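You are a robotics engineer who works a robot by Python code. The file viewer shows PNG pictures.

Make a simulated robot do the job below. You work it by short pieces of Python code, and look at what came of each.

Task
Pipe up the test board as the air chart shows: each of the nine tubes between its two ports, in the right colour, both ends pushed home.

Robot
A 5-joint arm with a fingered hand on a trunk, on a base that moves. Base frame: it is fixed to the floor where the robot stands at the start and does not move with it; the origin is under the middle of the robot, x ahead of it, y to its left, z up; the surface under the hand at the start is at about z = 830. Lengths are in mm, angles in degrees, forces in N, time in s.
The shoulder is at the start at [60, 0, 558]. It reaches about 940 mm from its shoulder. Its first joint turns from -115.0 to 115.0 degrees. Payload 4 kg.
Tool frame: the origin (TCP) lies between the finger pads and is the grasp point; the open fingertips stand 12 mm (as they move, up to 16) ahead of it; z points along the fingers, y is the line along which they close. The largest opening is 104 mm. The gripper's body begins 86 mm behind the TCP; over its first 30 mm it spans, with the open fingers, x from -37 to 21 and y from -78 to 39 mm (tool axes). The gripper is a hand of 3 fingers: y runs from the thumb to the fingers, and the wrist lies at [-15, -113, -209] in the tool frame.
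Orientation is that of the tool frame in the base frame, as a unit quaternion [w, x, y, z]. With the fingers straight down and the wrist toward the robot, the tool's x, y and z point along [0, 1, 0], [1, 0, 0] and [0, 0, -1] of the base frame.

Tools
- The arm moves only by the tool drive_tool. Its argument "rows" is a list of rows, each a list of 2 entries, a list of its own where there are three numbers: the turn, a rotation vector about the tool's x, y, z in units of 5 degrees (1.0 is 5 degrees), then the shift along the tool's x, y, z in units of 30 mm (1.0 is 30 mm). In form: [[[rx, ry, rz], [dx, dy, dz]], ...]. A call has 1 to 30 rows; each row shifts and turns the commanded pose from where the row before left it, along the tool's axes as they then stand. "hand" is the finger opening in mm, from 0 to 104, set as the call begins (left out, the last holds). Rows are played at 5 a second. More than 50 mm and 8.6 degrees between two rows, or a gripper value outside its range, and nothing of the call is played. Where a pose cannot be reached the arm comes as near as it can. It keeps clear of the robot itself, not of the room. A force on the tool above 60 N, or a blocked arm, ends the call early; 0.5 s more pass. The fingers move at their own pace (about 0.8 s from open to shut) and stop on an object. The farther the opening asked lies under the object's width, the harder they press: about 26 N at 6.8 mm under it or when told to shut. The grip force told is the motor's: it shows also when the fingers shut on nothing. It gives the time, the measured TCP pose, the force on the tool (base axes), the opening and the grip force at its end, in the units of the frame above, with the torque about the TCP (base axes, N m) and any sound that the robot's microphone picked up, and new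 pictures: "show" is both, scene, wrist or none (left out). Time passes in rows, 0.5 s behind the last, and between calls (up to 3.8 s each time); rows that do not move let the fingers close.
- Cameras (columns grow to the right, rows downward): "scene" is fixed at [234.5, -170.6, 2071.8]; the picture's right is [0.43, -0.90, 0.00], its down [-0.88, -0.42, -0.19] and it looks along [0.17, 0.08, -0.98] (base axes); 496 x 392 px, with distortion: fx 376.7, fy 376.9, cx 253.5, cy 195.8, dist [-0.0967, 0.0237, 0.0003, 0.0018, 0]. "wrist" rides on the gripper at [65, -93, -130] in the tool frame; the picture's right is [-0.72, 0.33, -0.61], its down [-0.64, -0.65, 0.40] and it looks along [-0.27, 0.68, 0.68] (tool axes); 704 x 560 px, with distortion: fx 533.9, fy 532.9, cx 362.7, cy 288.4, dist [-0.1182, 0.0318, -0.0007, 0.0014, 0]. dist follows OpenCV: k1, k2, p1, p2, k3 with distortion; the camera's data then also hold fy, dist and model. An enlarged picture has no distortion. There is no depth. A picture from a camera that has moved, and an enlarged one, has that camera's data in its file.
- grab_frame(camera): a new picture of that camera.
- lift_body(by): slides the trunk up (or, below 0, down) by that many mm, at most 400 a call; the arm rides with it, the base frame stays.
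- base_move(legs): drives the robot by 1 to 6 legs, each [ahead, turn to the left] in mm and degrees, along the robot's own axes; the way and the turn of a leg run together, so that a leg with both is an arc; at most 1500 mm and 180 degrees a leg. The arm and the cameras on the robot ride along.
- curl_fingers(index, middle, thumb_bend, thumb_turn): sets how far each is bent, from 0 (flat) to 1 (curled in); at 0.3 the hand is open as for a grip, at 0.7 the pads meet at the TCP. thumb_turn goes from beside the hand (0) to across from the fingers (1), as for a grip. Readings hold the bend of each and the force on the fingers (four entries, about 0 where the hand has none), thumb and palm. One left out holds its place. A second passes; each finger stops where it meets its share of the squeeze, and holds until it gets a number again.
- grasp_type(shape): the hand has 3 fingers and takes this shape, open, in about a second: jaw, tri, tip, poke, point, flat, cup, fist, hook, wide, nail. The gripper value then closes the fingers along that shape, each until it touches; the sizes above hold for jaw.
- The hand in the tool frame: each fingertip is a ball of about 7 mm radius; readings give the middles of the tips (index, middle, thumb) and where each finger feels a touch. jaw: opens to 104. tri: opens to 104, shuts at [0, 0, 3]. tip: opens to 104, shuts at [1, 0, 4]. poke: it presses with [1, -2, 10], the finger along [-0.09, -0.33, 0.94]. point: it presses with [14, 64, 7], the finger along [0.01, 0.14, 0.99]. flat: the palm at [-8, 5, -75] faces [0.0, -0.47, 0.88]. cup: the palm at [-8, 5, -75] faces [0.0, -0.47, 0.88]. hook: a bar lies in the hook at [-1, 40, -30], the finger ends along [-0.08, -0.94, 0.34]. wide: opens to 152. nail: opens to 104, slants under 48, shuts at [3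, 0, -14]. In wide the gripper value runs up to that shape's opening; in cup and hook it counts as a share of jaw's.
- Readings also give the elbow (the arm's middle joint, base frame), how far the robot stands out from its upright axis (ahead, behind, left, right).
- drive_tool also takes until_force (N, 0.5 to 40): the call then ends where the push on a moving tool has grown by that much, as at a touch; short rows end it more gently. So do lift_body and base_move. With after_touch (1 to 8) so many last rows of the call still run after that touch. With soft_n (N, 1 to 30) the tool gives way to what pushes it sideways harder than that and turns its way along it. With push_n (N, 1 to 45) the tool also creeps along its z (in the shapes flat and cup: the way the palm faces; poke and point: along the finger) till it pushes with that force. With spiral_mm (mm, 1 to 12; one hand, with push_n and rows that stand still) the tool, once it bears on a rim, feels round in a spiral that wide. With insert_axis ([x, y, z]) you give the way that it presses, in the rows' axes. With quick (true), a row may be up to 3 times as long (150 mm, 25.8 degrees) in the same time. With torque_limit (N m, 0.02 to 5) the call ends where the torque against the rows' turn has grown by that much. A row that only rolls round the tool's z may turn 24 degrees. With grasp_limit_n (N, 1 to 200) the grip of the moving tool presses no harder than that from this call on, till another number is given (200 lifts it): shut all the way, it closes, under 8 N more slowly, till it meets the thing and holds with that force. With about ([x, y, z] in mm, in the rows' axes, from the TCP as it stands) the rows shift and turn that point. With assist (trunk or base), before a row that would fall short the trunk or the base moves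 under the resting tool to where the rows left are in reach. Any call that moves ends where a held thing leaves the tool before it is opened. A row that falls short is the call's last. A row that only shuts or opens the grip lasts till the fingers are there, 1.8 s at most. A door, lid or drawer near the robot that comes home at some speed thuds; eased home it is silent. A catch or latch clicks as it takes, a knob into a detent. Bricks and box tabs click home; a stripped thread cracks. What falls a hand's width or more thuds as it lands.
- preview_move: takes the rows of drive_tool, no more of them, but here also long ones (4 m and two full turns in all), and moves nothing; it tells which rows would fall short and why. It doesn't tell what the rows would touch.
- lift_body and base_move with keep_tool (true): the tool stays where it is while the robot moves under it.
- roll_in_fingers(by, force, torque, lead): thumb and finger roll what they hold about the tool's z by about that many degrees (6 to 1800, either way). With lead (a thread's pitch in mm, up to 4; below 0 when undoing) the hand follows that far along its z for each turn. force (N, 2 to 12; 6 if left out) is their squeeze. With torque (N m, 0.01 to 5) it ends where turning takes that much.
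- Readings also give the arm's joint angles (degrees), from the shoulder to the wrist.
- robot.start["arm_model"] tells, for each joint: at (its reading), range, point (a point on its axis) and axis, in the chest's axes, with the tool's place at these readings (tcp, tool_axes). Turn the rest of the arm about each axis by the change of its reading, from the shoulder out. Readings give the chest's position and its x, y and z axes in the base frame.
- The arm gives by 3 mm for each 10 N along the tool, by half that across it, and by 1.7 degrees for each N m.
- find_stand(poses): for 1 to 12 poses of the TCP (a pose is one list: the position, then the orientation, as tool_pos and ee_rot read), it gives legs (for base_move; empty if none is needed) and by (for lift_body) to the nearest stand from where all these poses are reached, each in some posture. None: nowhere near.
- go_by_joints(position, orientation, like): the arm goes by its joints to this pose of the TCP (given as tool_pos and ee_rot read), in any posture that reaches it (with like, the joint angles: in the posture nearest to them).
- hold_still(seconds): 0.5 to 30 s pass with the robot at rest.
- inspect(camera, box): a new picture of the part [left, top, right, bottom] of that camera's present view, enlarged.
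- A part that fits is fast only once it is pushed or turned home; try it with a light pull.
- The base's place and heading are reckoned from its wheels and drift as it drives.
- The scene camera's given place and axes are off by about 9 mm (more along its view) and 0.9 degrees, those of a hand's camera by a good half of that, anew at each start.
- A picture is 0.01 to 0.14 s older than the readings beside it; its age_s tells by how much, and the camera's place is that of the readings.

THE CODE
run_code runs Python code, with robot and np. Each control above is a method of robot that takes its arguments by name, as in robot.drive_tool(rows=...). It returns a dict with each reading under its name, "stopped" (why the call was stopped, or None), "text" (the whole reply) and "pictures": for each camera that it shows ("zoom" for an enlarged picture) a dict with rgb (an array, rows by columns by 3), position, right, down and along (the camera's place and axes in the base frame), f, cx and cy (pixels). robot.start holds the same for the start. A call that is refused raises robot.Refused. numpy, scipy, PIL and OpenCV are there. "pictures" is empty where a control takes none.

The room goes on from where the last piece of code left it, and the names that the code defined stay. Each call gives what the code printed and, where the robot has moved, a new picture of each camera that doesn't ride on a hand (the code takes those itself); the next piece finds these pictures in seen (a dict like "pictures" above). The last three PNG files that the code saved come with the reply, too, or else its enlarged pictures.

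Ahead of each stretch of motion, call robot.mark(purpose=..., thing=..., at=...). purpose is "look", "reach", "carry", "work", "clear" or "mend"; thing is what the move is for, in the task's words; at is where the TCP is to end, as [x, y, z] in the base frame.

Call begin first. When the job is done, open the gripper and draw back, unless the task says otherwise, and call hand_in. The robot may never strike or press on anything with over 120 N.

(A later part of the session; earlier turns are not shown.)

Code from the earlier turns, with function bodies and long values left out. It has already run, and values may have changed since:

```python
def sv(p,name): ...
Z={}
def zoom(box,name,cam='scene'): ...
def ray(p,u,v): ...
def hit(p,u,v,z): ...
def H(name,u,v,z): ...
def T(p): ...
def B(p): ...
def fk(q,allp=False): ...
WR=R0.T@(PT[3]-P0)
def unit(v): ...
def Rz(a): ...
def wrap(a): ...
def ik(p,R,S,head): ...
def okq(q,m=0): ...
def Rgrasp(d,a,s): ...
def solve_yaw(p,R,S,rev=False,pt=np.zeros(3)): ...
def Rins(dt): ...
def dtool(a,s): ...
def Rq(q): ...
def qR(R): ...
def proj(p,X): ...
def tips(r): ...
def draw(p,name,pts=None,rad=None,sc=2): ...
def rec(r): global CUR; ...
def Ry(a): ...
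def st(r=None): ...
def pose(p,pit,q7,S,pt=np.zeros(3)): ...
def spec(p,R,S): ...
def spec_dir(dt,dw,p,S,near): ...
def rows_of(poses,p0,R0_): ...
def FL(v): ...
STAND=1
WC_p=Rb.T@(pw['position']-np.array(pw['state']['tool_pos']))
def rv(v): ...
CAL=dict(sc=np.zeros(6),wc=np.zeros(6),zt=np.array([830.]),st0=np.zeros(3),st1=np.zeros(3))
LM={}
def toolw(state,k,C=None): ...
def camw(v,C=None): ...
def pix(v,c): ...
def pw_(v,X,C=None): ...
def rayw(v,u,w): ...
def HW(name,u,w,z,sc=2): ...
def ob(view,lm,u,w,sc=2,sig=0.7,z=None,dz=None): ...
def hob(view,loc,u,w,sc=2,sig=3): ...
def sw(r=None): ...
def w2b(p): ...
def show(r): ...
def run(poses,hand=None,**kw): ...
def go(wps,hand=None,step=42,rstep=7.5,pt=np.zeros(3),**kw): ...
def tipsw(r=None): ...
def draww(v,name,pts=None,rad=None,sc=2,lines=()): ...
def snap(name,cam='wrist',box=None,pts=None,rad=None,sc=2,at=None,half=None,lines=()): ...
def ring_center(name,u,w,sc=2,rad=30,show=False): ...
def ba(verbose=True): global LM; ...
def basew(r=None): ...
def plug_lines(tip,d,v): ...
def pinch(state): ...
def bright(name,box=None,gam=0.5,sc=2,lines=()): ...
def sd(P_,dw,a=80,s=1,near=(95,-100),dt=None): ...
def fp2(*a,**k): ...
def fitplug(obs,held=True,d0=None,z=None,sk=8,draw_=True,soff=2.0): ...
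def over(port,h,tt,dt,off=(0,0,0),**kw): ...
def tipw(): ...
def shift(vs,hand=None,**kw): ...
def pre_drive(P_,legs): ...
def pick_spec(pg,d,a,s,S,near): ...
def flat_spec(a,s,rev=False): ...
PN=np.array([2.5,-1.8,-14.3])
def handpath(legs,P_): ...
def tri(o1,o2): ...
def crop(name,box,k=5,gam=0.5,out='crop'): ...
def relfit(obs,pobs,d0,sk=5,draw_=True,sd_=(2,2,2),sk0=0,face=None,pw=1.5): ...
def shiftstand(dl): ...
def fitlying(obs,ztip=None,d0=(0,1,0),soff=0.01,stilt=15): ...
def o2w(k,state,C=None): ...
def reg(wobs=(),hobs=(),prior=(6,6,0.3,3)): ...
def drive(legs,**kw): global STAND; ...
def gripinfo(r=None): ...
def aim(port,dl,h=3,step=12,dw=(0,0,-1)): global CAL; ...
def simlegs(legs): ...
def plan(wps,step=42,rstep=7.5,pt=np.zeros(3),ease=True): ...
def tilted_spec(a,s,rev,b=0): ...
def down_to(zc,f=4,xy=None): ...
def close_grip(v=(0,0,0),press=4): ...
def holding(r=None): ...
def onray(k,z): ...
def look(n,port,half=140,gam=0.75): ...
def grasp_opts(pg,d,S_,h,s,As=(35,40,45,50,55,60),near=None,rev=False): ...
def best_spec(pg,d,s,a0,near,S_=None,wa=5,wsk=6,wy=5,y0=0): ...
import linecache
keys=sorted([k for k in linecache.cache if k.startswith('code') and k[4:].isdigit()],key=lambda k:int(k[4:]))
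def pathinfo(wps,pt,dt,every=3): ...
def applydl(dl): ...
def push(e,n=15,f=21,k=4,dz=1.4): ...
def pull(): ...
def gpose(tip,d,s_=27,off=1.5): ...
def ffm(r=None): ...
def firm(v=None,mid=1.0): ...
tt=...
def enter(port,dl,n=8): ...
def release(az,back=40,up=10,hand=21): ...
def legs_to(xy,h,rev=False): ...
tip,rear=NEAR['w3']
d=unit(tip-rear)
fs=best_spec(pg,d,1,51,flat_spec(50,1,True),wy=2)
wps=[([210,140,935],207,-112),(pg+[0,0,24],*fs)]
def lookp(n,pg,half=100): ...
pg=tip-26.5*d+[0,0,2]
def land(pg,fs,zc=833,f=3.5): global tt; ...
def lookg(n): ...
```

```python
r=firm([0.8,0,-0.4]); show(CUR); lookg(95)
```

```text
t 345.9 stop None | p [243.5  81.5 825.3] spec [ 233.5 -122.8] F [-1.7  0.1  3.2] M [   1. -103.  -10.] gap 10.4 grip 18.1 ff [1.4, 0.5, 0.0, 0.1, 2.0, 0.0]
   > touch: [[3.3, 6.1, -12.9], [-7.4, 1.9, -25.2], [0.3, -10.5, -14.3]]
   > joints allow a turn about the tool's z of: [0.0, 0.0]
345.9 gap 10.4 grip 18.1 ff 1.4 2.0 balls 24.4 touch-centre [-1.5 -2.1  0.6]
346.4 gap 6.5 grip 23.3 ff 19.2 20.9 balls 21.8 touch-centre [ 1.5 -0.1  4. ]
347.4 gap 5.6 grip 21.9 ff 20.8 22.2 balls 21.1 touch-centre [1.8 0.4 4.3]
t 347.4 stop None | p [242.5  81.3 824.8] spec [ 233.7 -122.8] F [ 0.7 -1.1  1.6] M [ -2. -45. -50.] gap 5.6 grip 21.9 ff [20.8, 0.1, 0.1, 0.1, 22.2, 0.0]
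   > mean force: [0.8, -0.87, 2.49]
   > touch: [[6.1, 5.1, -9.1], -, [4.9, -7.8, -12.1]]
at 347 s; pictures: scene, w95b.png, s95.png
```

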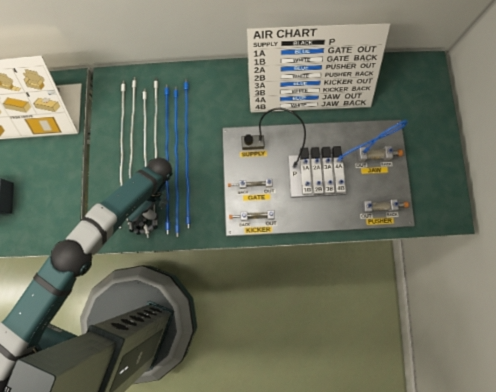

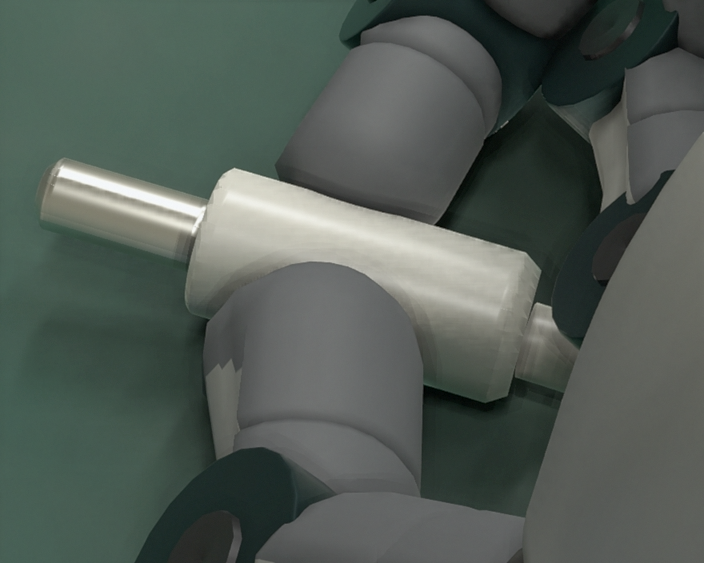

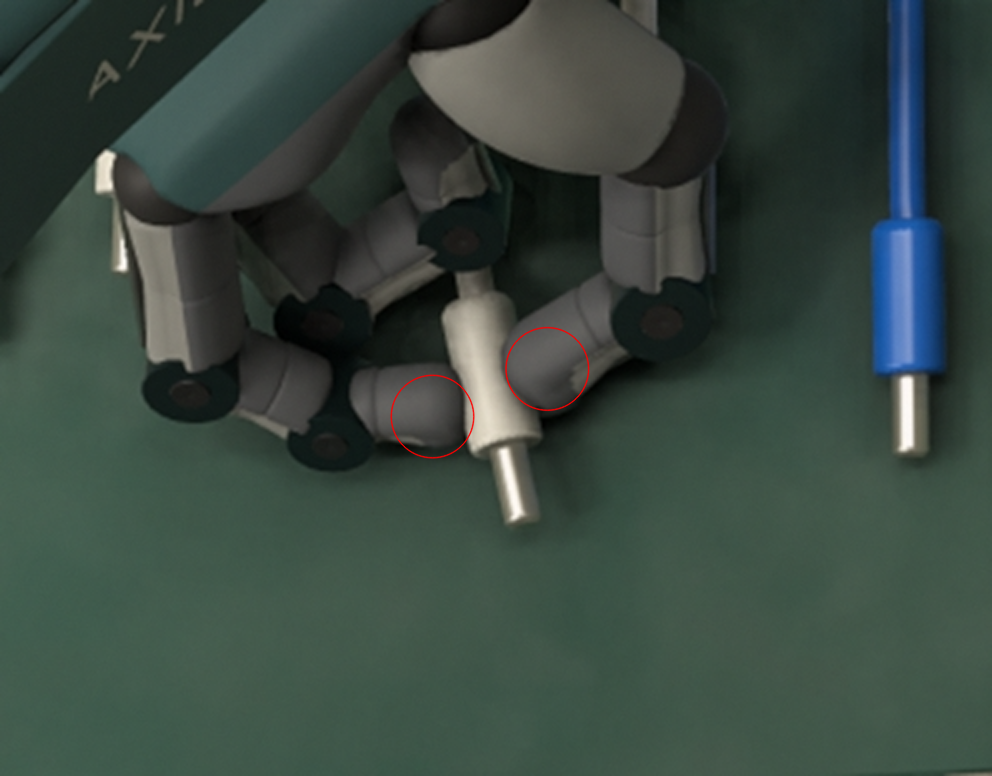

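```python
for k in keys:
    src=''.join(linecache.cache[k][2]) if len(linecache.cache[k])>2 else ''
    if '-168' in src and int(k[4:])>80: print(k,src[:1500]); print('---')
tt,dt=fitplug([('w95',0,48,192,1),('w95',14,204,238,1),('w95',40,520,332,1)],d0=dtool(48,1),draw_=False)
legsM=legs_to([-212,-486],68,rev=True); print(legsM,simlegs(legsM))
```

```text
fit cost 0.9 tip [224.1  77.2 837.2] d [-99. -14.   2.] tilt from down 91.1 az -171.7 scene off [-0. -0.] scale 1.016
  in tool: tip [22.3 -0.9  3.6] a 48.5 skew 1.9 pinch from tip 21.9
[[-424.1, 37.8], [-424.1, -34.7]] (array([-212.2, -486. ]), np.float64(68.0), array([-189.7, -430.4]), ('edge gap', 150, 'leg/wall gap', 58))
at 347 s; pictures: none, as the robot has not moved
```

```python
from scipy.optimize import minimize
NS=20; LT=450.; ls=np.r_[np.full(NS,LT/NS),30.]; EI=900.; wt=2e-4; WP=0.04; MU=0.7
def floorz(X): return np.where((X[:,0]>226)&(X[:,0]<595)&(X[:,1]<-183)&(X[:,1]>-806),838.,831.)+3
def rod_solve(x0,t0,U0,Xp=None,Np=None,fix=None):
    """x0 sleeve rear, t0 direction in which the tube leaves; U0 tangents. fix=(point,dir) clamps the far sleeve"""
    W=np.r_[np.full(NS-1,wt*LT/NS),wt*LT/NS/2+WP/2,WP/2]; kb=np.r_[2*EI/ls[0],np.full(NS-1,EI/ls[0]),2*EI/ls[0]]
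    def E(u):
        u=u.reshape(-1,3); nr=np.linalg.norm(u,axis=1)[:,None]; t=u/nr; X=x0+np.cumsum(t*ls[:,None],0)
        tp=np.vstack([t0,t[:-1]]); df=t-tp; e=0.5*(kb*(df**2).sum(1)).sum(); gt=kb[:,None]*df; gt[:-1]-=(kb[:,None]*df)[1:]
        gx=np.zeros_like(X); e+=(W*(X[:,2]-831)).sum(); gx[:,2]+=W
        pen=np.maximum(0,floorz(X)-X[:,2])*(X[:,0]>184); e+=0.5*0.05*(pen**2).sum(); gx[:,2]-=0.05*pen
        if Xp is not None:
            dx=(X-Xp)[:,:2]; s=np.sqrt((dx**2).sum(1)+1); e+=(MU*Np*s).sum(); gx[:,:2]+=(MU*Np/s)[:,None]*dx
        if fix is not None:
            r=X[-2]-fix[0]; e+=0.5*0.05*r@r; gx[-2]+=0.05*r; r=t[-1]-fix[1]; e+=0.5*3000*r@r; gt[-1]+=3000*r
        gt+=ls[:,None]*np.cumsum(gx[::-1],0)[::-1]; gu=(gt-t*(gt*t).sum(1)[:,None])/nr
        return e,gu.ravel()
    o=minimize(E,U0.ravel(),jac=True,method='L-BFGS-B',options=dict(maxiter=1500,ftol=1e-12)); t=o.x.reshape(-1,3); t/=np.linalg.norm(t,axis=1)[:,None]
    X=x0+np.cumsum(t*ls[:,None],0); N=0.05*np.maximum(0,floorz(X)-X[:,2])*(X[:,0]>184)
    return t,X,np.minimum(N,0.08),kb[0]*np.cross(t0,t[0])
def rod_run(P,U,tt,dt,every=2,fix=None,X=None,N=None,S_=None,pr=True):
    S_=sw()[2] if S_ is None else S_; out=[]
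    for i,(pp,RR) in enumerate(P):
        t0=-RR@dt; x0=pp+RR@tt+40*t0
        U,X,N,M=rod_solve(x0,t0,U,X,N,fix)
        s=np.sign(dt[0]); My=s*M@RR[:,1]; out.append(My)
        if pr and (i%every==every-1 or i==len(P)-1): print('%2d'%i,np.round(pp+RR@tt),np.round(spec(pp,RR,S_)),'M %.1f My %+.1f'%(np.linalg.norm(M),My),'end',np.round(X[-1]),'az %.0f el %.0f'%(np.degrees(np.arctan2(U[-1,1],U[-1,0])),np.degrees(np.arcsin(U[-1,2]))),'top %.0f'%X[:,2].max())
    return U,X,N,np.array(out)
# check against what was seen: plug upright in 4A, free end to the left
U=np.array([[0,np.sin(a),np.cos(a)] for a in np.linspace(0.2,2.0,NS+1)])
for EI in (300.,500.,900.):
    t,X,N,M=rod_solve(LM['A4']+[0,0,26],np.array([0,0,1.]),U); print(EI,X[-1],X[:,2].max(),np.degrees(np.arcsin(t[-1,2])),M)
    t,X,N,M=rod_solve(np.array([300,0,1500.]),np.array([1,0,0.]),np.tile([0.3,0,-1],(NS+1,1))); print('  hang',X[-1]-[300,0,1500],M)
```

```text
300.0 [ 442.2 -136.9  833.5] 972.3892474847927 -7.181371577548033 [-6.8  0.   0. ]
  hang [  71.8    0.  -452.5] [-0.   8.5  0. ]
500.0 [ 442.2 -145.5  832.9] 981.8212754332508 -8.289126559252612 [-9.5  0.   0. ]
  hang [  96.3    0.  -442.9] [-0.  10.9  0. ]
900.0 [ 442.2 -165.6  833.1] 1000.1254421331374 -31.69499395264288 [-13.2   0.    0. ]
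  hang [ 136.3    0.  -427.8] [-0.  14.5  0. ]
at 347 s; pictures: none, as the robot has not moved
```

```python
EI=800.
p,R,S,hd=sw(); t0=tipw()
U0=np.tile([1.,0,0],(NS+1,1)); U0,X0,N0,M=rod_solve(t0-40*R@dt,-R@dt,U0)
cands={'A':[(t0+[0,0,50],228,-128),([290,95,1020],190,-150),([370,100,1200],150,-165),([400,90,1370],127,-168)],
'B':[(t0+[0,0,40],225,-128),([270,70,930],180,-150),([330,50,1040],135,-167),([380,70,1200],122,-169),([400,80,1370],120,-169)],
'C':[(t0+[0,0,50],228,-135),([290,85,1000],200,-165),([370,85,1180],160,-169),([400,90,1370],122,-169)]}
for k,wps in cands.items():
    print(k); P=plan(wps,pt=tt); U,X,N,my=rod_run(P,U0,tt,dt,2,X=X0,N=N0)
```

```text
A
Traceback (most recent call last):
  File "code159", line 8, in <module>
    print(k); P=plan(wps,pt=tt); U,X,N,my=rod_run(P,U0,tt,dt,2,X=X0,N=N0)
                ~~~~^^^^^^^^^^^
  File "code83", line 18, in plan
    with contextlib.redirect_stdout(b): P=_plan(wps,step,rstep,pt,ease)
                                          ~~~~~^^^^^^^^^^^^^^^^^^^^^^^^
  File "code17", line 8, in plan
    p,R,S,hd=sw(); pit,q7=spec(p,R,S); K=[np.r_[p+R@pt,pit,q7]]
                          ~~~~^^^^^^^
  File "code13", line 13, in spec
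    W=p+R@WR; r=W-S; br=np.degrees(np.arctan2(r[1],r[0])); M=Rz(-br)@R; u=M@U
                                                                          ~^~
ValueError: matmul: Input operand 1 has a mismatch in its core dimension 0, with gufunc signature (n?,k),(k,m?)->(n?,m?) (size 21 is different from 3)
at 347 s; pictures: none, as the robot has not moved
```

```python
U=np.array([0,0.6018,0.7986]); U/=np.linalg.norm(U)
p,R,S,hd=sw(); print(spec(p,R,S),ik(p,R,S,hd),CUR['joint angles'])
for k,wps in cands.items():
    print(k); P=plan(wps,pt=tt); UU,XX,NN,my=rod_run(P,U0,tt,dt,2,X=X0,N=N0)
```

```text
(np.float64(233.68054361963823), np.float64(-122.76467831198865)) (array([ 102.4,   82.5,   41.4,  109.8, -122.8]), np.float64(-0.042805981775908525)) [102.4, 82.8, 0.0, 40.7, 0.0, 110.1, -122.8]
A
 1 [225.  77. 897.] [ 226. -129.] M 6.1 My +6.0 end [730. 151. 834.] az 8 el -0 top 904
 3 [239.  82. 943.] [ 215. -137.] M 9.1 My +9.1 end [725. 149. 833.] az 2 el -3 top 961
 5 [263.  89. 978.] [ 203. -144.] M 11.1 My +11.1 end [722. 150. 833.] az -5 el -13 top 1004
 7 [ 289.   95. 1017.] [ 191. -150.] M 12.8 My +12.7 end [706. 154. 833.] az -12 el -23 top 1050
 9 [ 314.   97. 1068.] [ 178. -155.] M 14.0 My +13.1 end [669. 172. 833.] az -18 el -33 top 1100
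11 [ 342.   99. 1124.] [ 165. -161.] M 14.7 My +11.4 end [615. 205. 833.] az -21 el -43 top 1151
13 [ 368.  100. 1192.] [ 151. -165.] M 15.4 My +7.2 end [523. 251. 834.] az -14 el -62 top 1213
15 [ 386.   97. 1273.] [ 139. -167.] M 15.6 My +1.0 end [370. 280. 871.] az 95 el -87 top 1286
17 [ 398.   91. 1354.] [ 129. -168.] M 14.9 My -1.2 end [375. 268. 941.] az 98 el -88 top 1360
18 [ 400.   90. 1370.] [ 127. -168.] M 14.8 My -1.5 end [376. 265. 956.] az 98 el -88 top 1376
B
 1 [224.  77. 880.] [ 224. -129.] M 5.8 My +5.8 end [733. 151. 834.] az 8 el -0 top 888
 3 [232.  76. 899.] [ 211. -136.] M 8.3 My +8.3 end [729. 150. 833.] az 5 el -0 top 919
 5 [247.  74. 911.] [ 198. -142.] M 9.9 My +9.8 end [727. 149. 833.] az -1 el -2 top 941
 7 [265.  71. 924.] [ 184. -148.] M 11.4 My +11.1 end [725. 149. 833.] az -6 el -6 top 959
 9 [280.  67. 945.] [ 171. -154.] M 12.4 My +11.6 end [714. 152. 833.] az -11 el -9 top 979
11 [295.  60. 970.] [ 157. -159.] M 12.8 My +10.8 end [698. 158. 833.] az -14 el -10 top 998
13 [ 314.   53. 1005.] [ 144. -165.] M 12.9 My +8.9 end [684. 164. 833.] az -15 el -11 top 1023
15 [ 342.   52. 1070.] [ 131. -168.] M 13.1 My +6.1 end [666. 172. 833.] az -14 el -18 top 1080
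17 [ 368.   64. 1149.] [ 124. -169.] M 13.3 My +3.3 end [620. 190. 833.] az -14 el -34 top 1153
19 [ 385.   72. 1230.] [ 121. -169.] M 14.1 My +0.5 end [513. 223. 834.] az -8 el -62 top 1232
21 [ 396.   78. 1312.] [ 120. -169.] M 14.3 My -2.7 end [373. 248. 889.] az 98 el -88 top 1313
23 [ 400.   80. 1370.] [ 120. -169.] M 14.3 My -2.8 end [376. 250. 947.] az 98 el -88 top 1371
C
 1 [224.  77. 880.] [ 229. -133.] M 5.7 My +5.5 end [733. 151. 834.] az 8 el -0 top 887
 3 [232.  79. 920.] [ 222. -145.] M 8.9 My +8.6 end [724. 149. 833.] az 2 el -1 top 938
 5 [254.  82. 950.] [ 213. -156.] M 11.0 My +10.5 end [720. 149. 833.] az -5 el -9 top 979
 7 [283.  85. 988.] [ 203. -164.] M 12.8 My +12.5 end [710. 151. 833.] az -11 el -18 top 1024
 9 [ 314.   85. 1046.] [ 189. -167.] M 14.0 My +13.9 end [681. 164. 833.] az -17 el -29 top 1081
11 [ 345.   85. 1109.] [ 175. -168.] M 14.7 My +13.2 end [633. 192. 833.] az -20 el -41 top 1139
13 [ 369.   85. 1176.] [ 161. -169.] M 15.3 My +9.9 end [552. 233. 834.] az -15 el -57 top 1199
15 [ 384.   86. 1245.] [ 147. -169.] M 15.9 My +3.9 end [408. 266. 850.] az 17 el -84 top 1261
17 [ 396.   88. 1318.] [ 132. -169.] M 15.1 My -0.3 end [373. 266. 907.] az 97 el -87 top 1326
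19 [ 400.   90. 1370.] [ 122. -169.] M 14.4 My -2.4 end [373. 261. 949.] az 99 el -88 top 1372
at 347 s; pictures: none, as the robot has not moved
```

```python
wps=[(t0+[0,0,40],225,-128),([270,45,930],180,-150),([335,-10,1040],135,-167),([390,-45,1200],122,-169),([410,-20,1340],122,-169),([410,200,1390],124,-169),([380,440,1390],124,-169)]
P=plan(wps,pt=tt,step=45,rstep=8); UU,XX,NN,my=rod_run(P,U0,tt,dt,2,X=X0,N=N0); print(len(P))
print(handpath(legsM,wps[-1][0])); print(handpath(legsM,XX[-1]))
snap('s96','scene',box=[0,90,200,330])
for u,w in [(0,0)]: pass
```

```text
WARN reach [ 388.8  402.1 1392.5] [  62.   -18.4  108.8   33.7 -169. ]
WARN reach [ 379.   444.8 1392.5] [  56.9  -19.7  109.8   34.  -169. ]
WARN reach [ 375.   461.9 1392.5] [  54.8  -20.1  110.    34.  -169. ]

Traceback (most recent call last):
  File "code162", line 2, in <module>
    P=plan(wps,pt=tt,step=45,rstep=8); UU,XX,NN,my=rod_run(P,U0,tt,dt,2,X=X0,N=N0); print(len(P))
  File "code83", line 19, in plan
    if b.getvalue(): print(b.getvalue()); raise RuntimeError('path out of reach')
                                          ^^^^^^^^^^^^^^^^^^^^^^^^^^^^^^^^^^^^^^^
RuntimeError: path out of reach
at 347 s; pictures: none, as the robot has not moved
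```

```python
snap('s96','scene',box=[0,100,170,235])
print(basew())
```

```text
(array([-132.8,  344.2]), np.float64(64.86093143077127))
at 347 s; pictures: s96.png
```

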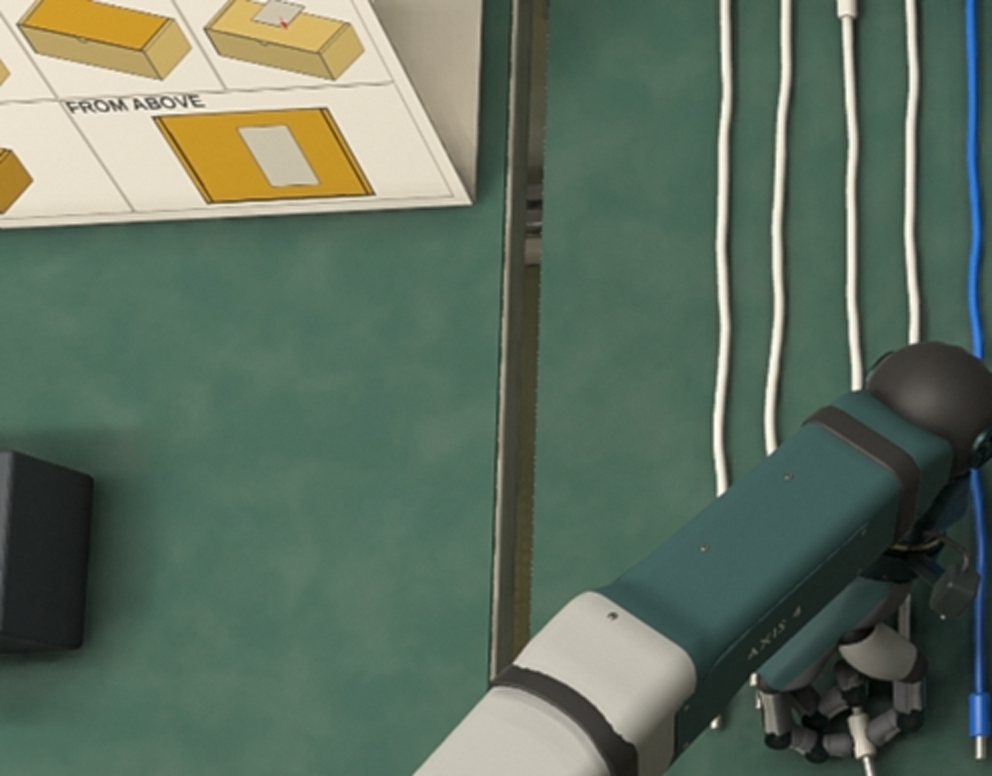

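```python
wps=[(t0+[0,0,40],225,-128),([270,45,930],180,-150),([335,-10,1040],135,-167),([390,-45,1200],122,-169),([420,-20,1335],122,-169),([445,180,1380],124,-169),([445,400,1380],124,-169)]
P=plan(wps,pt=tt,step=45,rstep=8); UU,XX,NN,my=rod_run(P,U0,tt,dt,3,X=X0,N=N0); print(len(P))
print(handpath(legsM,wps[-1][0])); print(handpath(legsM,XX[-1]))
robot.mark(purpose='carry',thing='white tube, first end to 4B',at=w2b(LM['B4']+[10,-5,40]))
r=run(P); gripinfo(); snap('w97',at=sw()[0]+sw()[1]@PN,half=90,sc=1)
```

```text
2 [227.  75. 893.] [ 216. -133.] M 7.4 My +7.4 end [730. 150. 833.] az 7 el -0 top 907
 5 [250.  60. 913.] [ 195. -143.] M 10.1 My +9.9 end [727. 149. 833.] az 1 el -2 top 944
 8 [277.  39. 940.] [ 174. -153.] M 12.0 My +11.1 end [719. 150. 833.] az -4 el -9 top 975
11 [304.  16. 981.] [ 152. -161.] M 12.5 My +9.5 end [701. 154. 833.] az -7 el -11 top 1006
14 [ 346.  -19. 1066.] [ 131. -168.] M 12.3 My +5.6 end [681. 158. 833.] az -1 el -20 top 1076
17 [ 387.  -45. 1189.] [ 122. -169.] M 12.7 My +1.6 end [593. 159. 833.] az 10 el -49 top 1191
20 [ 415.  -29. 1316.] [ 122. -169.] M 14.4 My -2.4 end [413. 145. 895.] az 90 el -88 top 1317
23 [ 439.   79. 1370.] [ 123. -169.] M 14.5 My -2.2 end [410. 251. 951.] az 99 el -88 top 1373
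26 [ 445.  208. 1380.] [ 124. -169.] M 14.6 My -2.0 end [382. 371. 961.] az 111 el -88 top 1383
29 [ 445.  339. 1380.] [ 124. -169.] M 14.6 My -2.0 end [347. 483. 961.] az 124 el -88 top 1383
31 [ 445.  400. 1380.] [ 124. -169.] M 14.6 My -2.0 end [332. 533. 961.] az 130 el -88 top 1383
32
[[ 338.7  380.9 1380. ]
 [ 244.3  328.5 1380. ]
 [ 358.5  -26.4 1380. ]
 [ 361.7 -399.1 1380. ]]
[[ 188.5  469.9  961.2]
 [  73.4  364.   961.2]
 [ 206.    58.6  961.2]
 [ 241.4 -272.5  961.2]]
t 351.1 stop None | p [ 375.8  -10.9 1107. ] spec [ 126.9 -168.1] F [-0.1 -0.5 -0.1] M [-31.   6.   0.] gap 5.0 grip 20.6 ff [20.9, 0.1, 0.0, 0.1, 20.0, 0.0]
   > touch: [[2.7, 4.1, -10.7], -, [3.9, -7.3, -11.2]]
   > joints allow a turn about the tool's z of: [0.0, 0.0]
t 355.0 stop None | p [ 443.8  421.9 1381.6] spec [ 123.8 -169.2] F [-0.  1.  0.] M [-22.  23. -20.] gap 4.9 grip 21.2 ff [21.3, 0.0, 0.1, 0.0, 19.8, 0.1]
   > touch: [[3.0, 3.5, -11.6], -, [3.8, -7.3, -10.7]]
   > joints allow a turn about the tool's z of: [0.0, 0.0]
355.0 gap 4.9 grip 21.2 ff 21.3 19.8 balls 19.1 touch-centre [ 0.6 -0.2  4.1]
at 355 s; pictures: scene, w97.png
```

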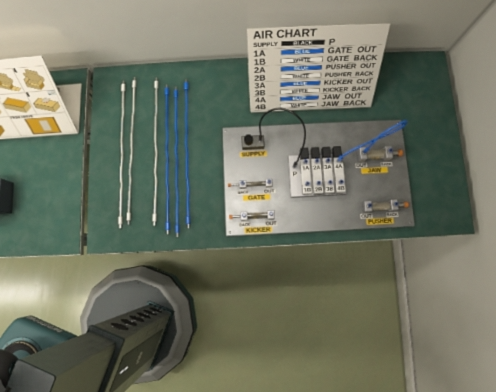

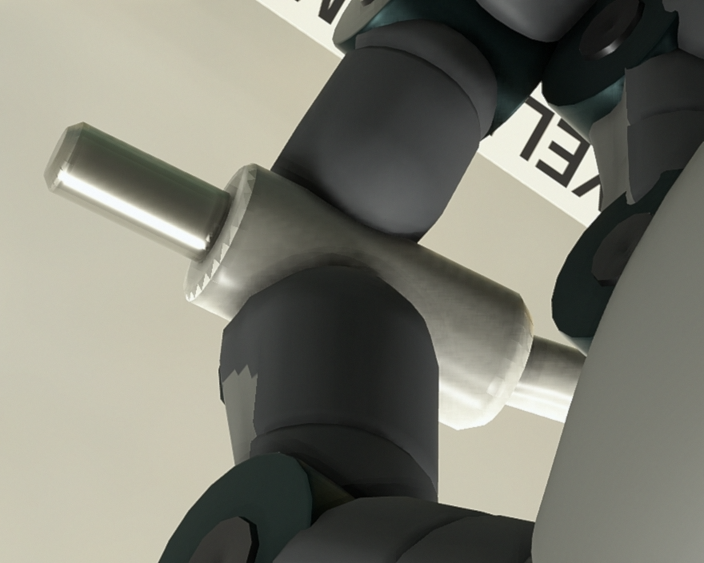

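```python
tt,dt=fitplug([('w97',0,62,156,1),('w97',14,219,232,1),('w97',40,500,364,1)],d0=dtool(62,1),draw_=True,sk=6)
legsM=legs_to([-212,-486],68,rev=True)
r=drive(legsM); gripinfo(); snap('w98',at=sw()[0]+sw()[1]@PN,half=90,sc=1); snap('s98','scene',box=[0,0,496,392],pts=tipsw()[[0,2]],rad=7)
```

```text
fit cost 0.7 tip [ 437.9  396.3 1381. ] d [ 24. -97.  -4.] tilt from down 87.9 az -76.0 scene off [ 0. -0.] scale 0.996
  in tool: tip [25.5 -3.7 -5.1] a 74.2 skew -5.8 pinch from tip 23.0
plan (array([-212.3, -486.1]), np.float64(68.0), array([-189.8, -430.4]), ('edge gap', 150, 'leg/wall gap', 58))
t 363.3 stop None | p [ 363.2 -375.7 1380.6] spec [ 123.8 -169.1] F [ 0.3 -0.4 -0.1] M [-32. -17.  10.] gap 4.9 grip 20.2 ff [21.2, 0.0, 0.1, 0.1, 19.6, 0.0]
   > touch: [[3.3, 3.5, -11.1], -, [3.5, -6.6, -10.8]]
(array([-210.3, -478.2]), np.float64(67.48357267797655))
363.3 gap 4.9 grip 20.2 ff 21.2 19.6 balls 19.1 touch-centre [0.6 0.2 4.3]
at 364 s; pictures: scene, w97f.png, w98.png, s98.png
```

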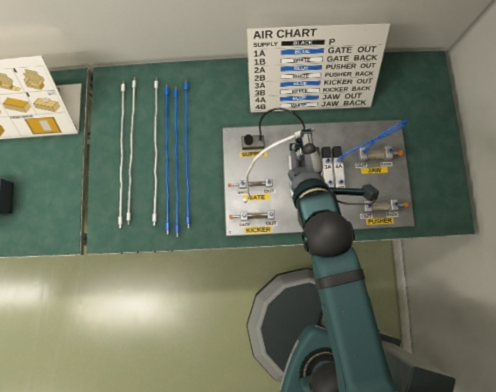

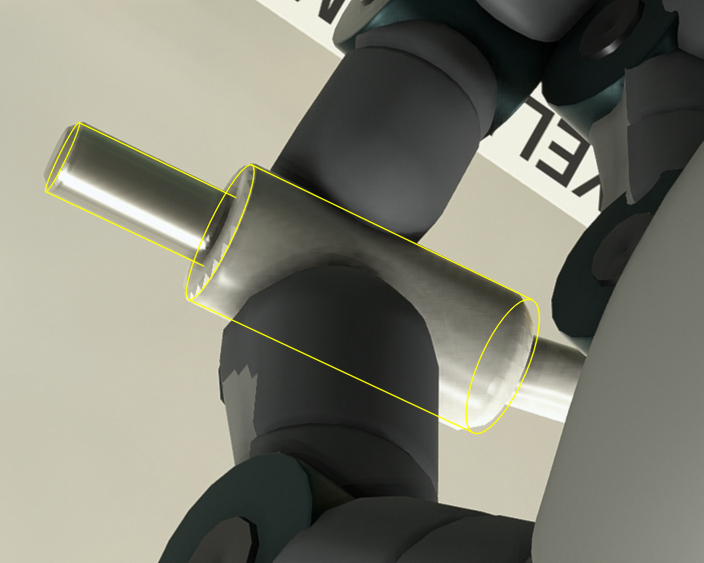

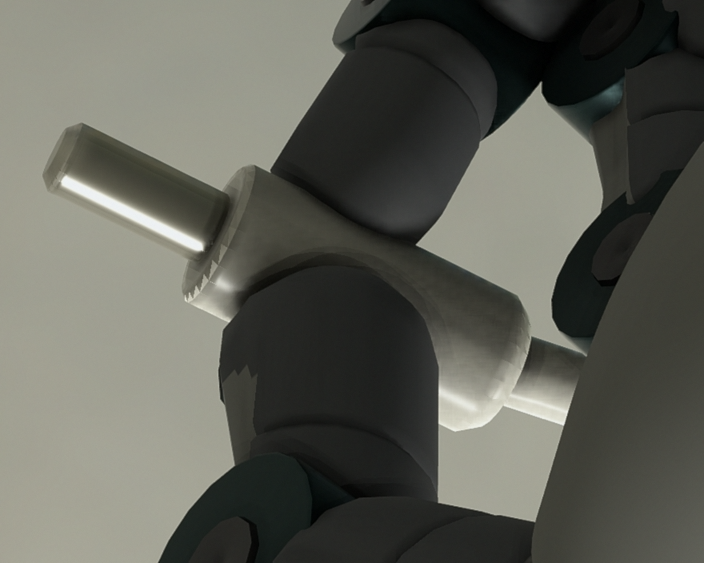

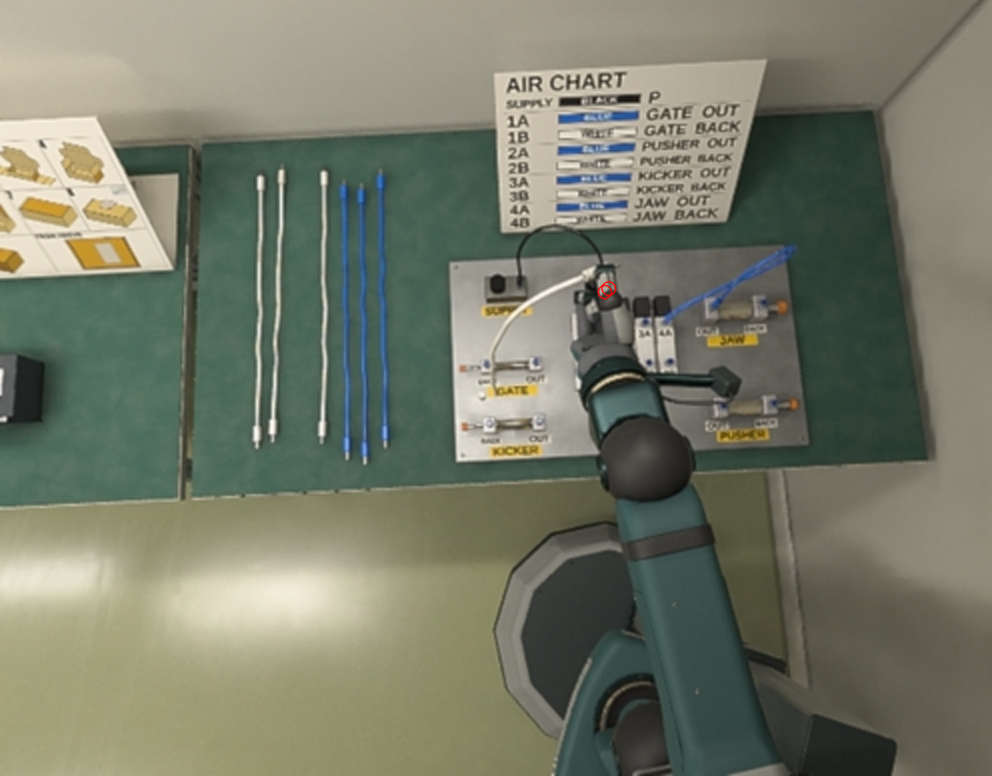

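```python
def rod_piv(P,UU,a,cap,L0=23,every=2,fix=None,X=None,N=None,S_=None,pr=True,amin=45):
    S_=sw()[2] if S_ is None else S_; PQ=np.array([3.3,-1.8,-12.])
    for i,(pp,RR) in enumerate(P):
        for it in range(14):
            t0=-RR@dtool(a,1); x0=pp+RR@PQ+(40-L0)*t0
            U1,X1,N1,M=rod_solve(x0,t0,UU,X,N,fix); My=M@RR[:,1]
            if abs(My)<=cap or (My<0 and a<=amin): break
            a=max(amin,a+np.sign(My)*min(4,max(1,(abs(My)-cap)*4))); UU=U1
        UU,X,N=U1,X1,N1
        if pr and (i%every==every-1 or i==len(P)-1): print('%2d'%i,np.round(pp+RR@PQ),np.round(spec(pp,RR,S_)),'a %.0f M %.1f My %+.1f'%(a,np.linalg.norm(M),My),'end',np.round(X[-1]),'az %.0f el %.0f'%(np.degrees(np.arctan2(UU[-1,1],UU[-1,0])),np.degrees(np.arcsin(UU[-1,2]))),'top %.0f'%X[:,2].max())
    return UU,X,N,a
Plift=P
for cap in (7,8,9,10): print(cap,rod_piv(Plift[:22],U0,48.5,cap,X=X0,N=N0,pr=False)[3])
print(HW('s98',483,396,961),HW('s98',590,274,1382),tipw())
```

```text
7 76.03984053979029
8 68.89898778853019
9 63.438818818386785
10 57.65571424438412
[ 315.7 -235.9  961. ] [ 365.5 -363.3 1382. ] [ 358.4 -401.5 1379.9]
at 364 s; pictures: none, as the robot has not moved
```

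```python
CAP=7.3
k='st%d'%STAND; CAL[k]=np.r_[CAL[k],0][:4]+[10,0,0,0]
p,R,S,hd=sw(); print(S,hd)
def hangstate(a):
    p,R,S,hd=sw(); t0=-R@dtool(a,1); return rod_solve(p+R@PN+17*t0,t0,np.array([unit(t0*(1-f)+np.array([0,0,-1.])*f+1e-3) for f in np.clip(np.linspace(0.1,2.5,NS+1),0,1)]))[:3]
Uh,Xh,Nh=hangstate(74); print(Xh[-1])
wB=sd(LM['B4']+[0,0,45],[0,0,-1],a=58,near=(115,-70)); print(wB)
cands={'A':[([490,-290,1300],120,-160),([450,-370,1170],116,-125),([390,-490,1030],114,-90),wB],
'B':[([490,-290,1300],105,-160),([450,-370,1170],92,-125),([390,-490,1030],98,-90),wB],
'C':[([490,-290,1300],112,-165),([450,-370,1170],100,-140),([390,-490,1030],100,-105),wB]}
for k,wps in cands.items():
    print(k); P=plan(wps,pt=PN); rod_piv(P,Uh,74,CAP,X=Xh,N=Nh)
```

```text
[-177.3 -422.8 1128.7] 67.48357267797655
[ 313.6 -232.7  961. ]
(array([ 369.8, -558. ,  944. ]), np.float64(115.03737380837315), np.float64(-69.39070538190023))
A
 1 [ 411. -342. 1364.] [ 123. -168.] a 74 M 14.7 My -1.6 end [ 359. -198.  944.] az 110 el -88 top 1365
 3 [ 473. -302. 1331.] [ 121. -165.] a 74 M 15.0 My -2.2 end [ 418. -156.  915.] az 111 el -87 top 1334
 5 [ 487. -301. 1267.] [ 119. -153.] a 74 M 16.0 My -3.3 end [ 441. -142.  866.] az 106 el -87 top 1276
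 7 [ 472. -332. 1221.] [ 117. -140.] a 74 M 17.0 My -4.0 end [ 445. -160.  837.] az 99 el -87 top 1237
 9 [ 454. -367. 1175.] [ 116. -127.] a 74 M 14.9 My -3.7 end [ 447. -152.  833.] az 101 el -84 top 1204
11 [ 433. -406. 1126.] [ 115. -114.] a 74 M 13.1 My -3.2 end [ 447. -152.  833.] az 111 el -78 top 1168
13 [ 410. -450. 1077.] [ 114. -102.] a 74 M 13.0 My -3.1 end [ 447. -151.  833.] az 105 el -64 top 1132
15 [ 391. -492. 1027.] [114. -90.] a 74 M 14.7 My -4.5 end [ 448. -151.  833.] az 97 el -47 top 1091
17 [ 378. -532.  977.] [114. -78.] a 74 M 15.1 My -5.4 end [ 454. -176.  833.] az 94 el -37 top 1050
19 [ 371. -559.  942.] [115. -69.] a 74 M 15.0 My -6.0 end [ 458. -197.  840.] az 93 el -30 top 1023
B
 1 [ 412. -342. 1363.] [ 118. -168.] a 74 M 14.6 My -2.7 end [ 359. -199.  942.] az 111 el -88 top 1364
 3 [ 476. -300. 1328.] [ 110. -164.] a 74 M 14.9 My -5.0 end [ 416. -158.  911.] az 113 el -88 top 1331
 5 [ 488. -300. 1269.] [ 100. -153.] a 45 M 14.0 My -8.2 end [ 380. -201.  841.] az 138 el -88 top 1266
 7 [ 472. -331. 1223.] [  95. -140.] a 45 M 11.8 My -8.7 end [ 308. -167.  833.] az 135 el -75 top 1226
 9 [ 454. -368. 1175.] [  92. -126.] a 45 M 8.7 My -7.5 end [ 308. -166.  832.] az 63 el -78 top 1186
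11 [ 430. -412. 1120.] [  93. -112.] a 45 M 8.4 My -8.1 end [ 307. -165.  832.] az 48 el -59 top 1143
13 [ 405. -460. 1065.] [ 96. -99.] a 45 M 9.2 My -9.1 end [ 307. -164.  832.] az 53 el -44 top 1102
15 [ 387. -504. 1013.] [100. -86.] a 45 M 9.9 My -9.9 end [ 307. -163.  833.] az 62 el -35 top 1064
17 [ 376. -539.  969.] [108. -76.] a 45 M 10.6 My -10.4 end [ 307. -163.  833.] az 77 el -34 top 1035
19 [ 371. -559.  942.] [115. -69.] a 45 M 12.2 My -11.5 end [ 306. -162.  833.] az 91 el -29 top 1016
C
 1 [ 411. -341. 1368.] [ 121. -169.] a 74 M 14.6 My -2.0 end [ 358. -198.  947.] az 110 el -88 top 1368
 3 [ 473. -301. 1335.] [ 116. -167.] a 74 M 14.7 My -3.3 end [ 414. -160.  915.] az 113 el -88 top 1336
 5 [ 486. -303. 1265.] [ 108. -160.] a 74 M 15.2 My -5.9 end [ 427. -157.  852.] az 112 el -87 top 1269
 7 [ 466. -344. 1206.] [ 102. -148.] a 74 M 12.4 My -6.2 end [ 415. -155.  833.] az 31 el -87 top 1219
 9 [ 443. -389. 1147.] [ 100. -135.] a 74 M 10.0 My -5.7 end [ 415. -155.  832.] az 4 el -81 top 1173
11 [ 417. -437. 1091.] [ 100. -122.] a 74 M 9.3 My -5.9 end [ 415. -154.  832.] az 36 el -73 top 1135
13 [ 396. -481. 1042.] [ 100. -109.] a 74 M 9.8 My -6.3 end [ 415. -153.  833.] az 64 el -62 top 1102
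15 [ 384. -514. 1002.] [101. -96.] a 45 M 10.3 My -9.5 end [ 415. -152.  833.] az 45 el -24 top 1044
17 [ 375. -539.  969.] [106. -83.] a 45 M 11.3 My -9.9 end [ 415. -152.  833.] az 58 el -27 top 1026
19 [ 371. -557.  946.] [114. -72.] a 45 M 13.7 My -11.2 end [ 414. -152.  833.] az 74 el -26 top 1012
20 [ 371. -559.  942.] [115. -69.] a 45 M 14.3 My -11.7 end [ 414. -153.  833.] az 76 el -26 top 1010
at 364 s; pictures: none, as the robot has not moved
```

```python
wB=sd(LM['B4']+[0,0,62],[0,0,-1],a=48,near=(115,-70)); print(wB)
wps=[([515,-280,1310],112,-165),([475,-360,1175],100,-140),([400,-485,1045],100,-105),wB]
P=plan(wps,pt=PN,step=38,rstep=7); rod_piv(P,Uh,74,CAP,X=Xh,N=Nh,every=4)
r=run(P); gripinfo(); look(99,'B4',half=170); snap('s99o','scene',box=[170,100,420,250])
```

```text
(array([ 369.8, -558. ,  961. ]), np.float64(122.30239289008543), np.float64(-61.54746520463333))
 3 [ 468. -307. 1358.] [ 119. -168.] a 74 M 14.6 My -2.6 end [ 409. -166.  938.] az 113 el -88 top 1359
 7 [ 504. -308. 1249.] [ 105. -155.] a 74 M 15.6 My -6.9 end [ 446. -157.  842.] az 111 el -87 top 1256
11 [ 460. -391. 1140.] [ 100. -132.] a 74 M 10.3 My -5.9 end [ 428. -141.  832.] az 37 el -81 top 1169
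15 [ 406. -478. 1053.] [ 100. -108.] a 74 M 11.6 My -7.0 end [ 428. -140.  833.] az 74 el -56 top 1108
19 [ 381. -531.  994.] [106. -84.] a 45 M 13.7 My -10.8 end [ 427. -140.  833.] az 66 el -30 top 1044
23 [ 371. -558.  961.] [121. -64.] a 45 M 15.1 My -12.1 end [ 417. -170.  833.] az 79 el -32 top 1033
24 [ 370. -559.  959.] [122. -62.] a 45 M 15.1 My -12.0 end [ 417. -173.  833.] az 81 el -33 top 1033
t 371.5 stop None | p [ 377.  -569.8  954. ] spec [122.5 -61.8] F [-0.1 -0.3 -0.5] M [-3. 36.  0.] gap 4.3 grip 21.6 ff [22.3, 0.1, 0.0, 0.0, 20.4, 0.0]
   > touch: [[3.1, 4.2, -10.2], -, [3.0, -6.5, -10.7]]
   > joints allow a turn about the tool's z of: [0.0, 0.0]
371.5 gap 4.3 grip 21.6 ff 22.3 20.4 balls 18.3 touch-centre [0.5 0.2 4.8]
at 372 s; pictures: scene, w99b.png, s99.png, s99o.png
```

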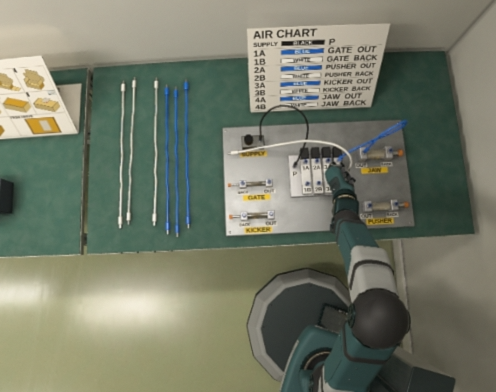

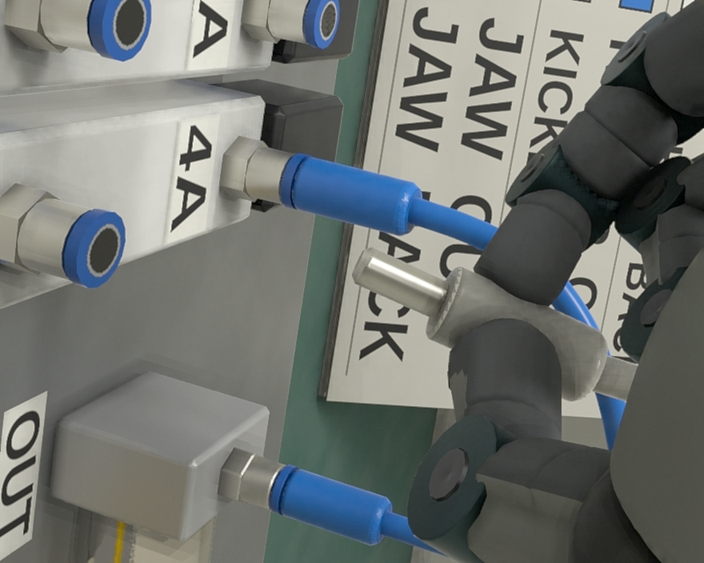

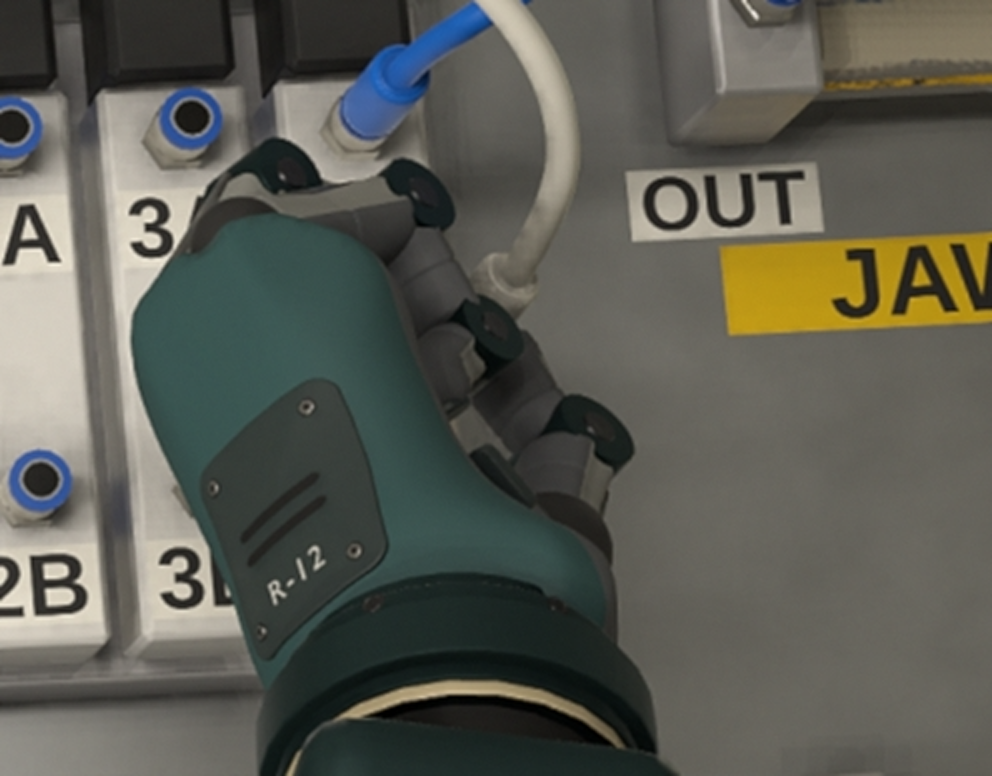

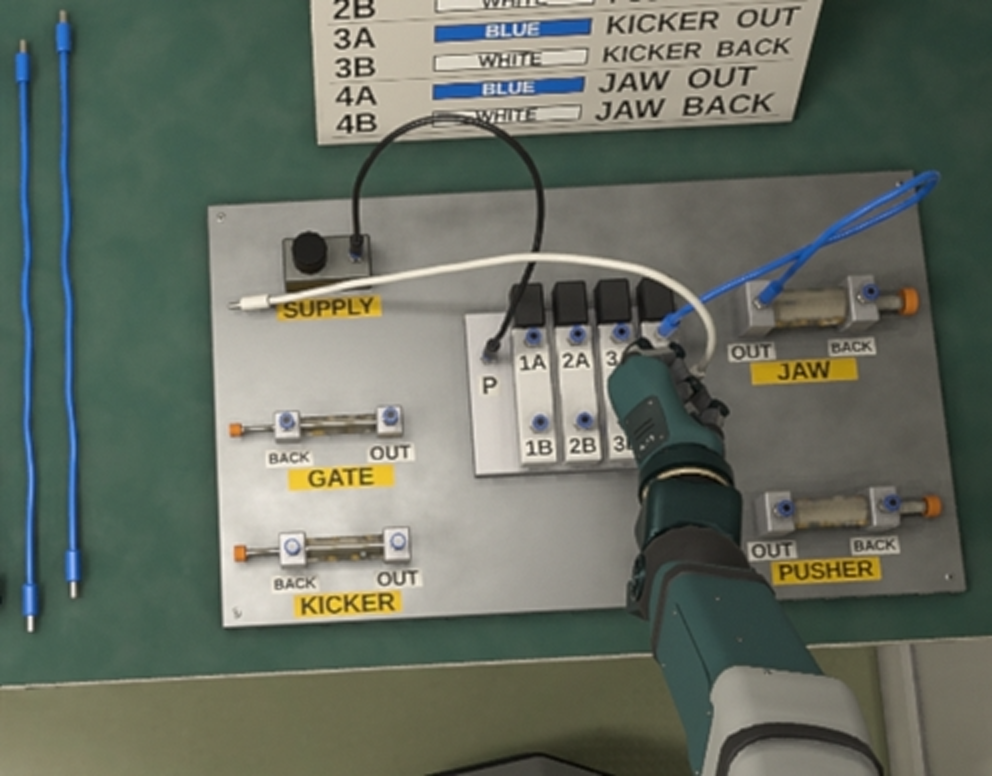

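```python
reg(wobs=[('w99','B4',103,250,1),('w99','B3',131,20,1),('w99','A3',326,20,1),('w99',LM['JO']+[0,0,26],386,523,1)],prior=(20,20,0.2,4))
tt,dt,dl=relfit([('w99',0,363,267,1),('w99',14,448,306,1),('w99',40,592,368,1),('s99',40,507,279,2)],[('w99','B4',103,250,1)],dtool(72,1),sd_=(3,3,2),draw_=True,sk0=-4)
p,R,S,hd=sw(); w=sd(LM['B4']+[0,0,-14],[0,0,-1],dt=dt,near=spec(p,R,S)); pp,RR=pose(*w,S,tt); print(w,ik(pp,RR,S,hd)[0],'cam',pp+RR@WC_p,'palm',pp+RR@[24,0,-86],'wr',pp+RR@WR,'PIP',pp+RR@[5,50,-38],'thumb',pp+RR@[5,-35,-28],pp+RR@[10,-45,-55])
```

```text
reg: hand moved by [17.8  2.7 -1.3] stand [-3.1 18.7 -2.2 -2.8] res [ 0.3  2.  -1.1  0.9  1.4 -2.1 -0.3 -2.3]
fit cost 12.3 tip-port [13.7  3.1 37.9] sd [3.1 1.3 1.4] d [-10.  19. -98.] tilt 12.1 hand shift [-2.  -0.   1.6] scale 0.975
  in tool: tip [23.2 -1.1  0.3] a 60.0 skew 1.2 pinch from tip 22.8 axis-pinch [ 0.4 -0.4 -0.7] face -5.1
(array([ 369.8, -558. ,  885. ]), np.float64(114.33923474653129), np.float64(-71.85396442287937)) [ 79.7  39.5 129.  -54.2 -71.9] cam [ 214.8 -504.9  916.1] palm [ 325.6 -497.2  927.4] wr [ 184.2 -496.  1025.2] PIP [ 396.2 -507.4  918.8] thumb [ 334.  -566.1  915.6] [ 310.5 -551.5  925. ]
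at 372 s; pictures: w99f.png, s99f.png
```

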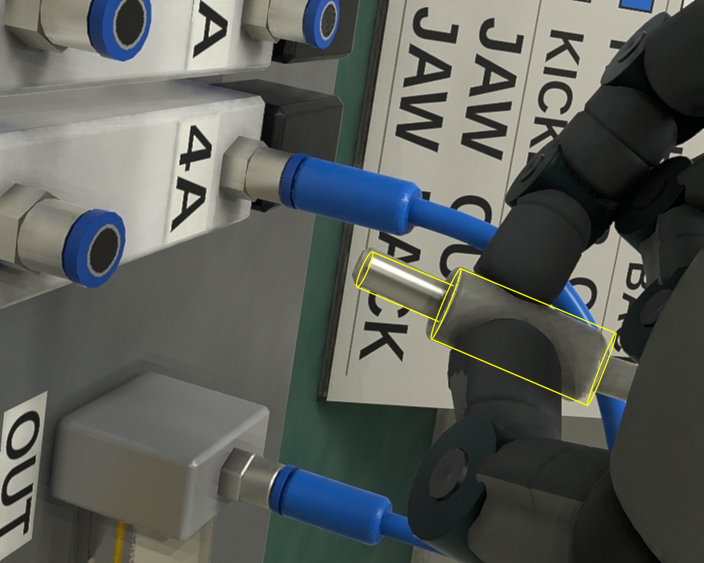

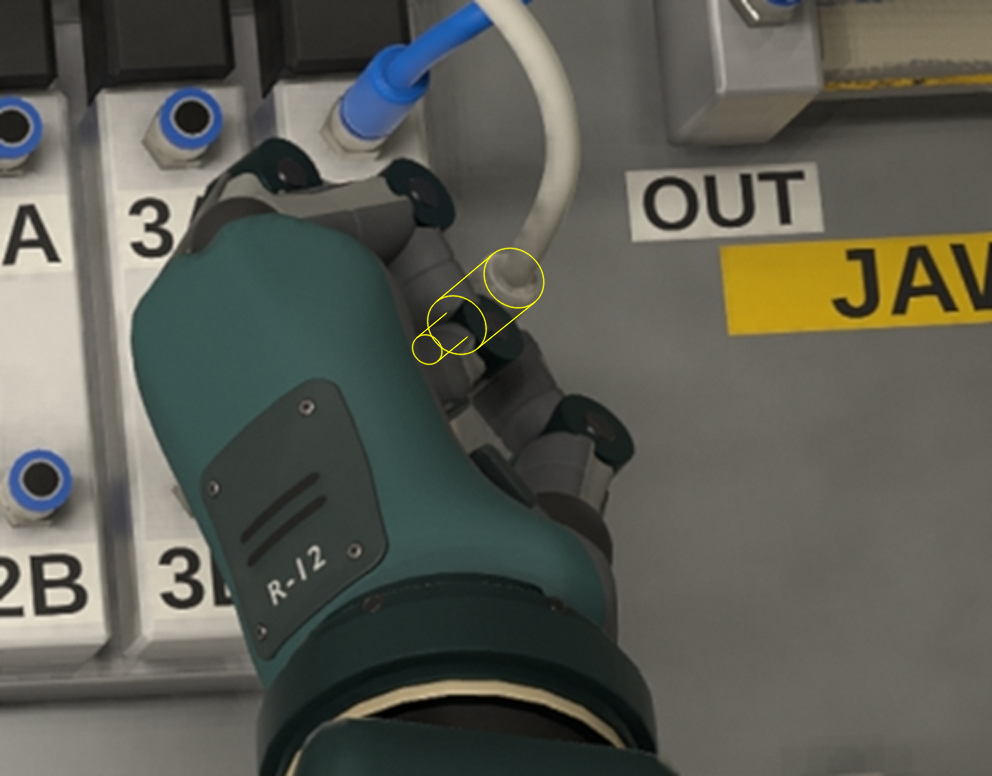

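```python
tt,dt,dl=relfit([('w99',0,363,267,1),('w99',14,448,306,1),('w99',40,592,368,1),('s99',40,507,279,2)],[('w99','B4',103,250,1)],dtool(72,1),sd_=(5,5,2),draw_=True,sk0=-4,face=(14,14,2))
p,R,S,hd=sw(); w=sd(LM['B4']+[0,0,-14],[0,0,-1],dt=dt,near=spec(p,R,S)); pp,RR=pose(*w,S,tt); print(w,ik(pp,RR,S,hd)[0],'cam',pp+RR@WC_p,'palm',pp+RR@[24,0,-86],'wr',pp+RR@WR,'PIP',pp+RR@[5,50,-38],'thumb',pp+RR@[5,-35,-28],pp+RR@[10,-45,-55])
```

```text
fit cost 12.2 tip-port [ 2.1  7.6 43. ] sd [1.2 0.6 0.8] d [-38.  29. -88.] tilt 28.7 hand shift [-5.3  1.4  3.8] scale 0.987
  in tool: tip [25.8 -6.4 -6.9] a 75.1 skew -9.3 pinch from tip 23.4 axis-pinch [ 0.4 -1.5 -2.4] face 13.4
(array([ 369.8, -558. ,  885. ]), np.float64(95.99601027920944), np.float64(-73.52255324035482)) [ 79.6  51.  128.7 -83.6 -73.5] cam [ 221.8 -508.5  864.3] palm [ 324.  -497.3  907.8] wr [ 159.6 -490.5  957.8] PIP [ 393.9 -506.6  921.9] thumb [ 335.2 -566.7  905.5] [ 310.  -551.9  906. ]
at 372 s; pictures: w99f.png, s99f.png
```

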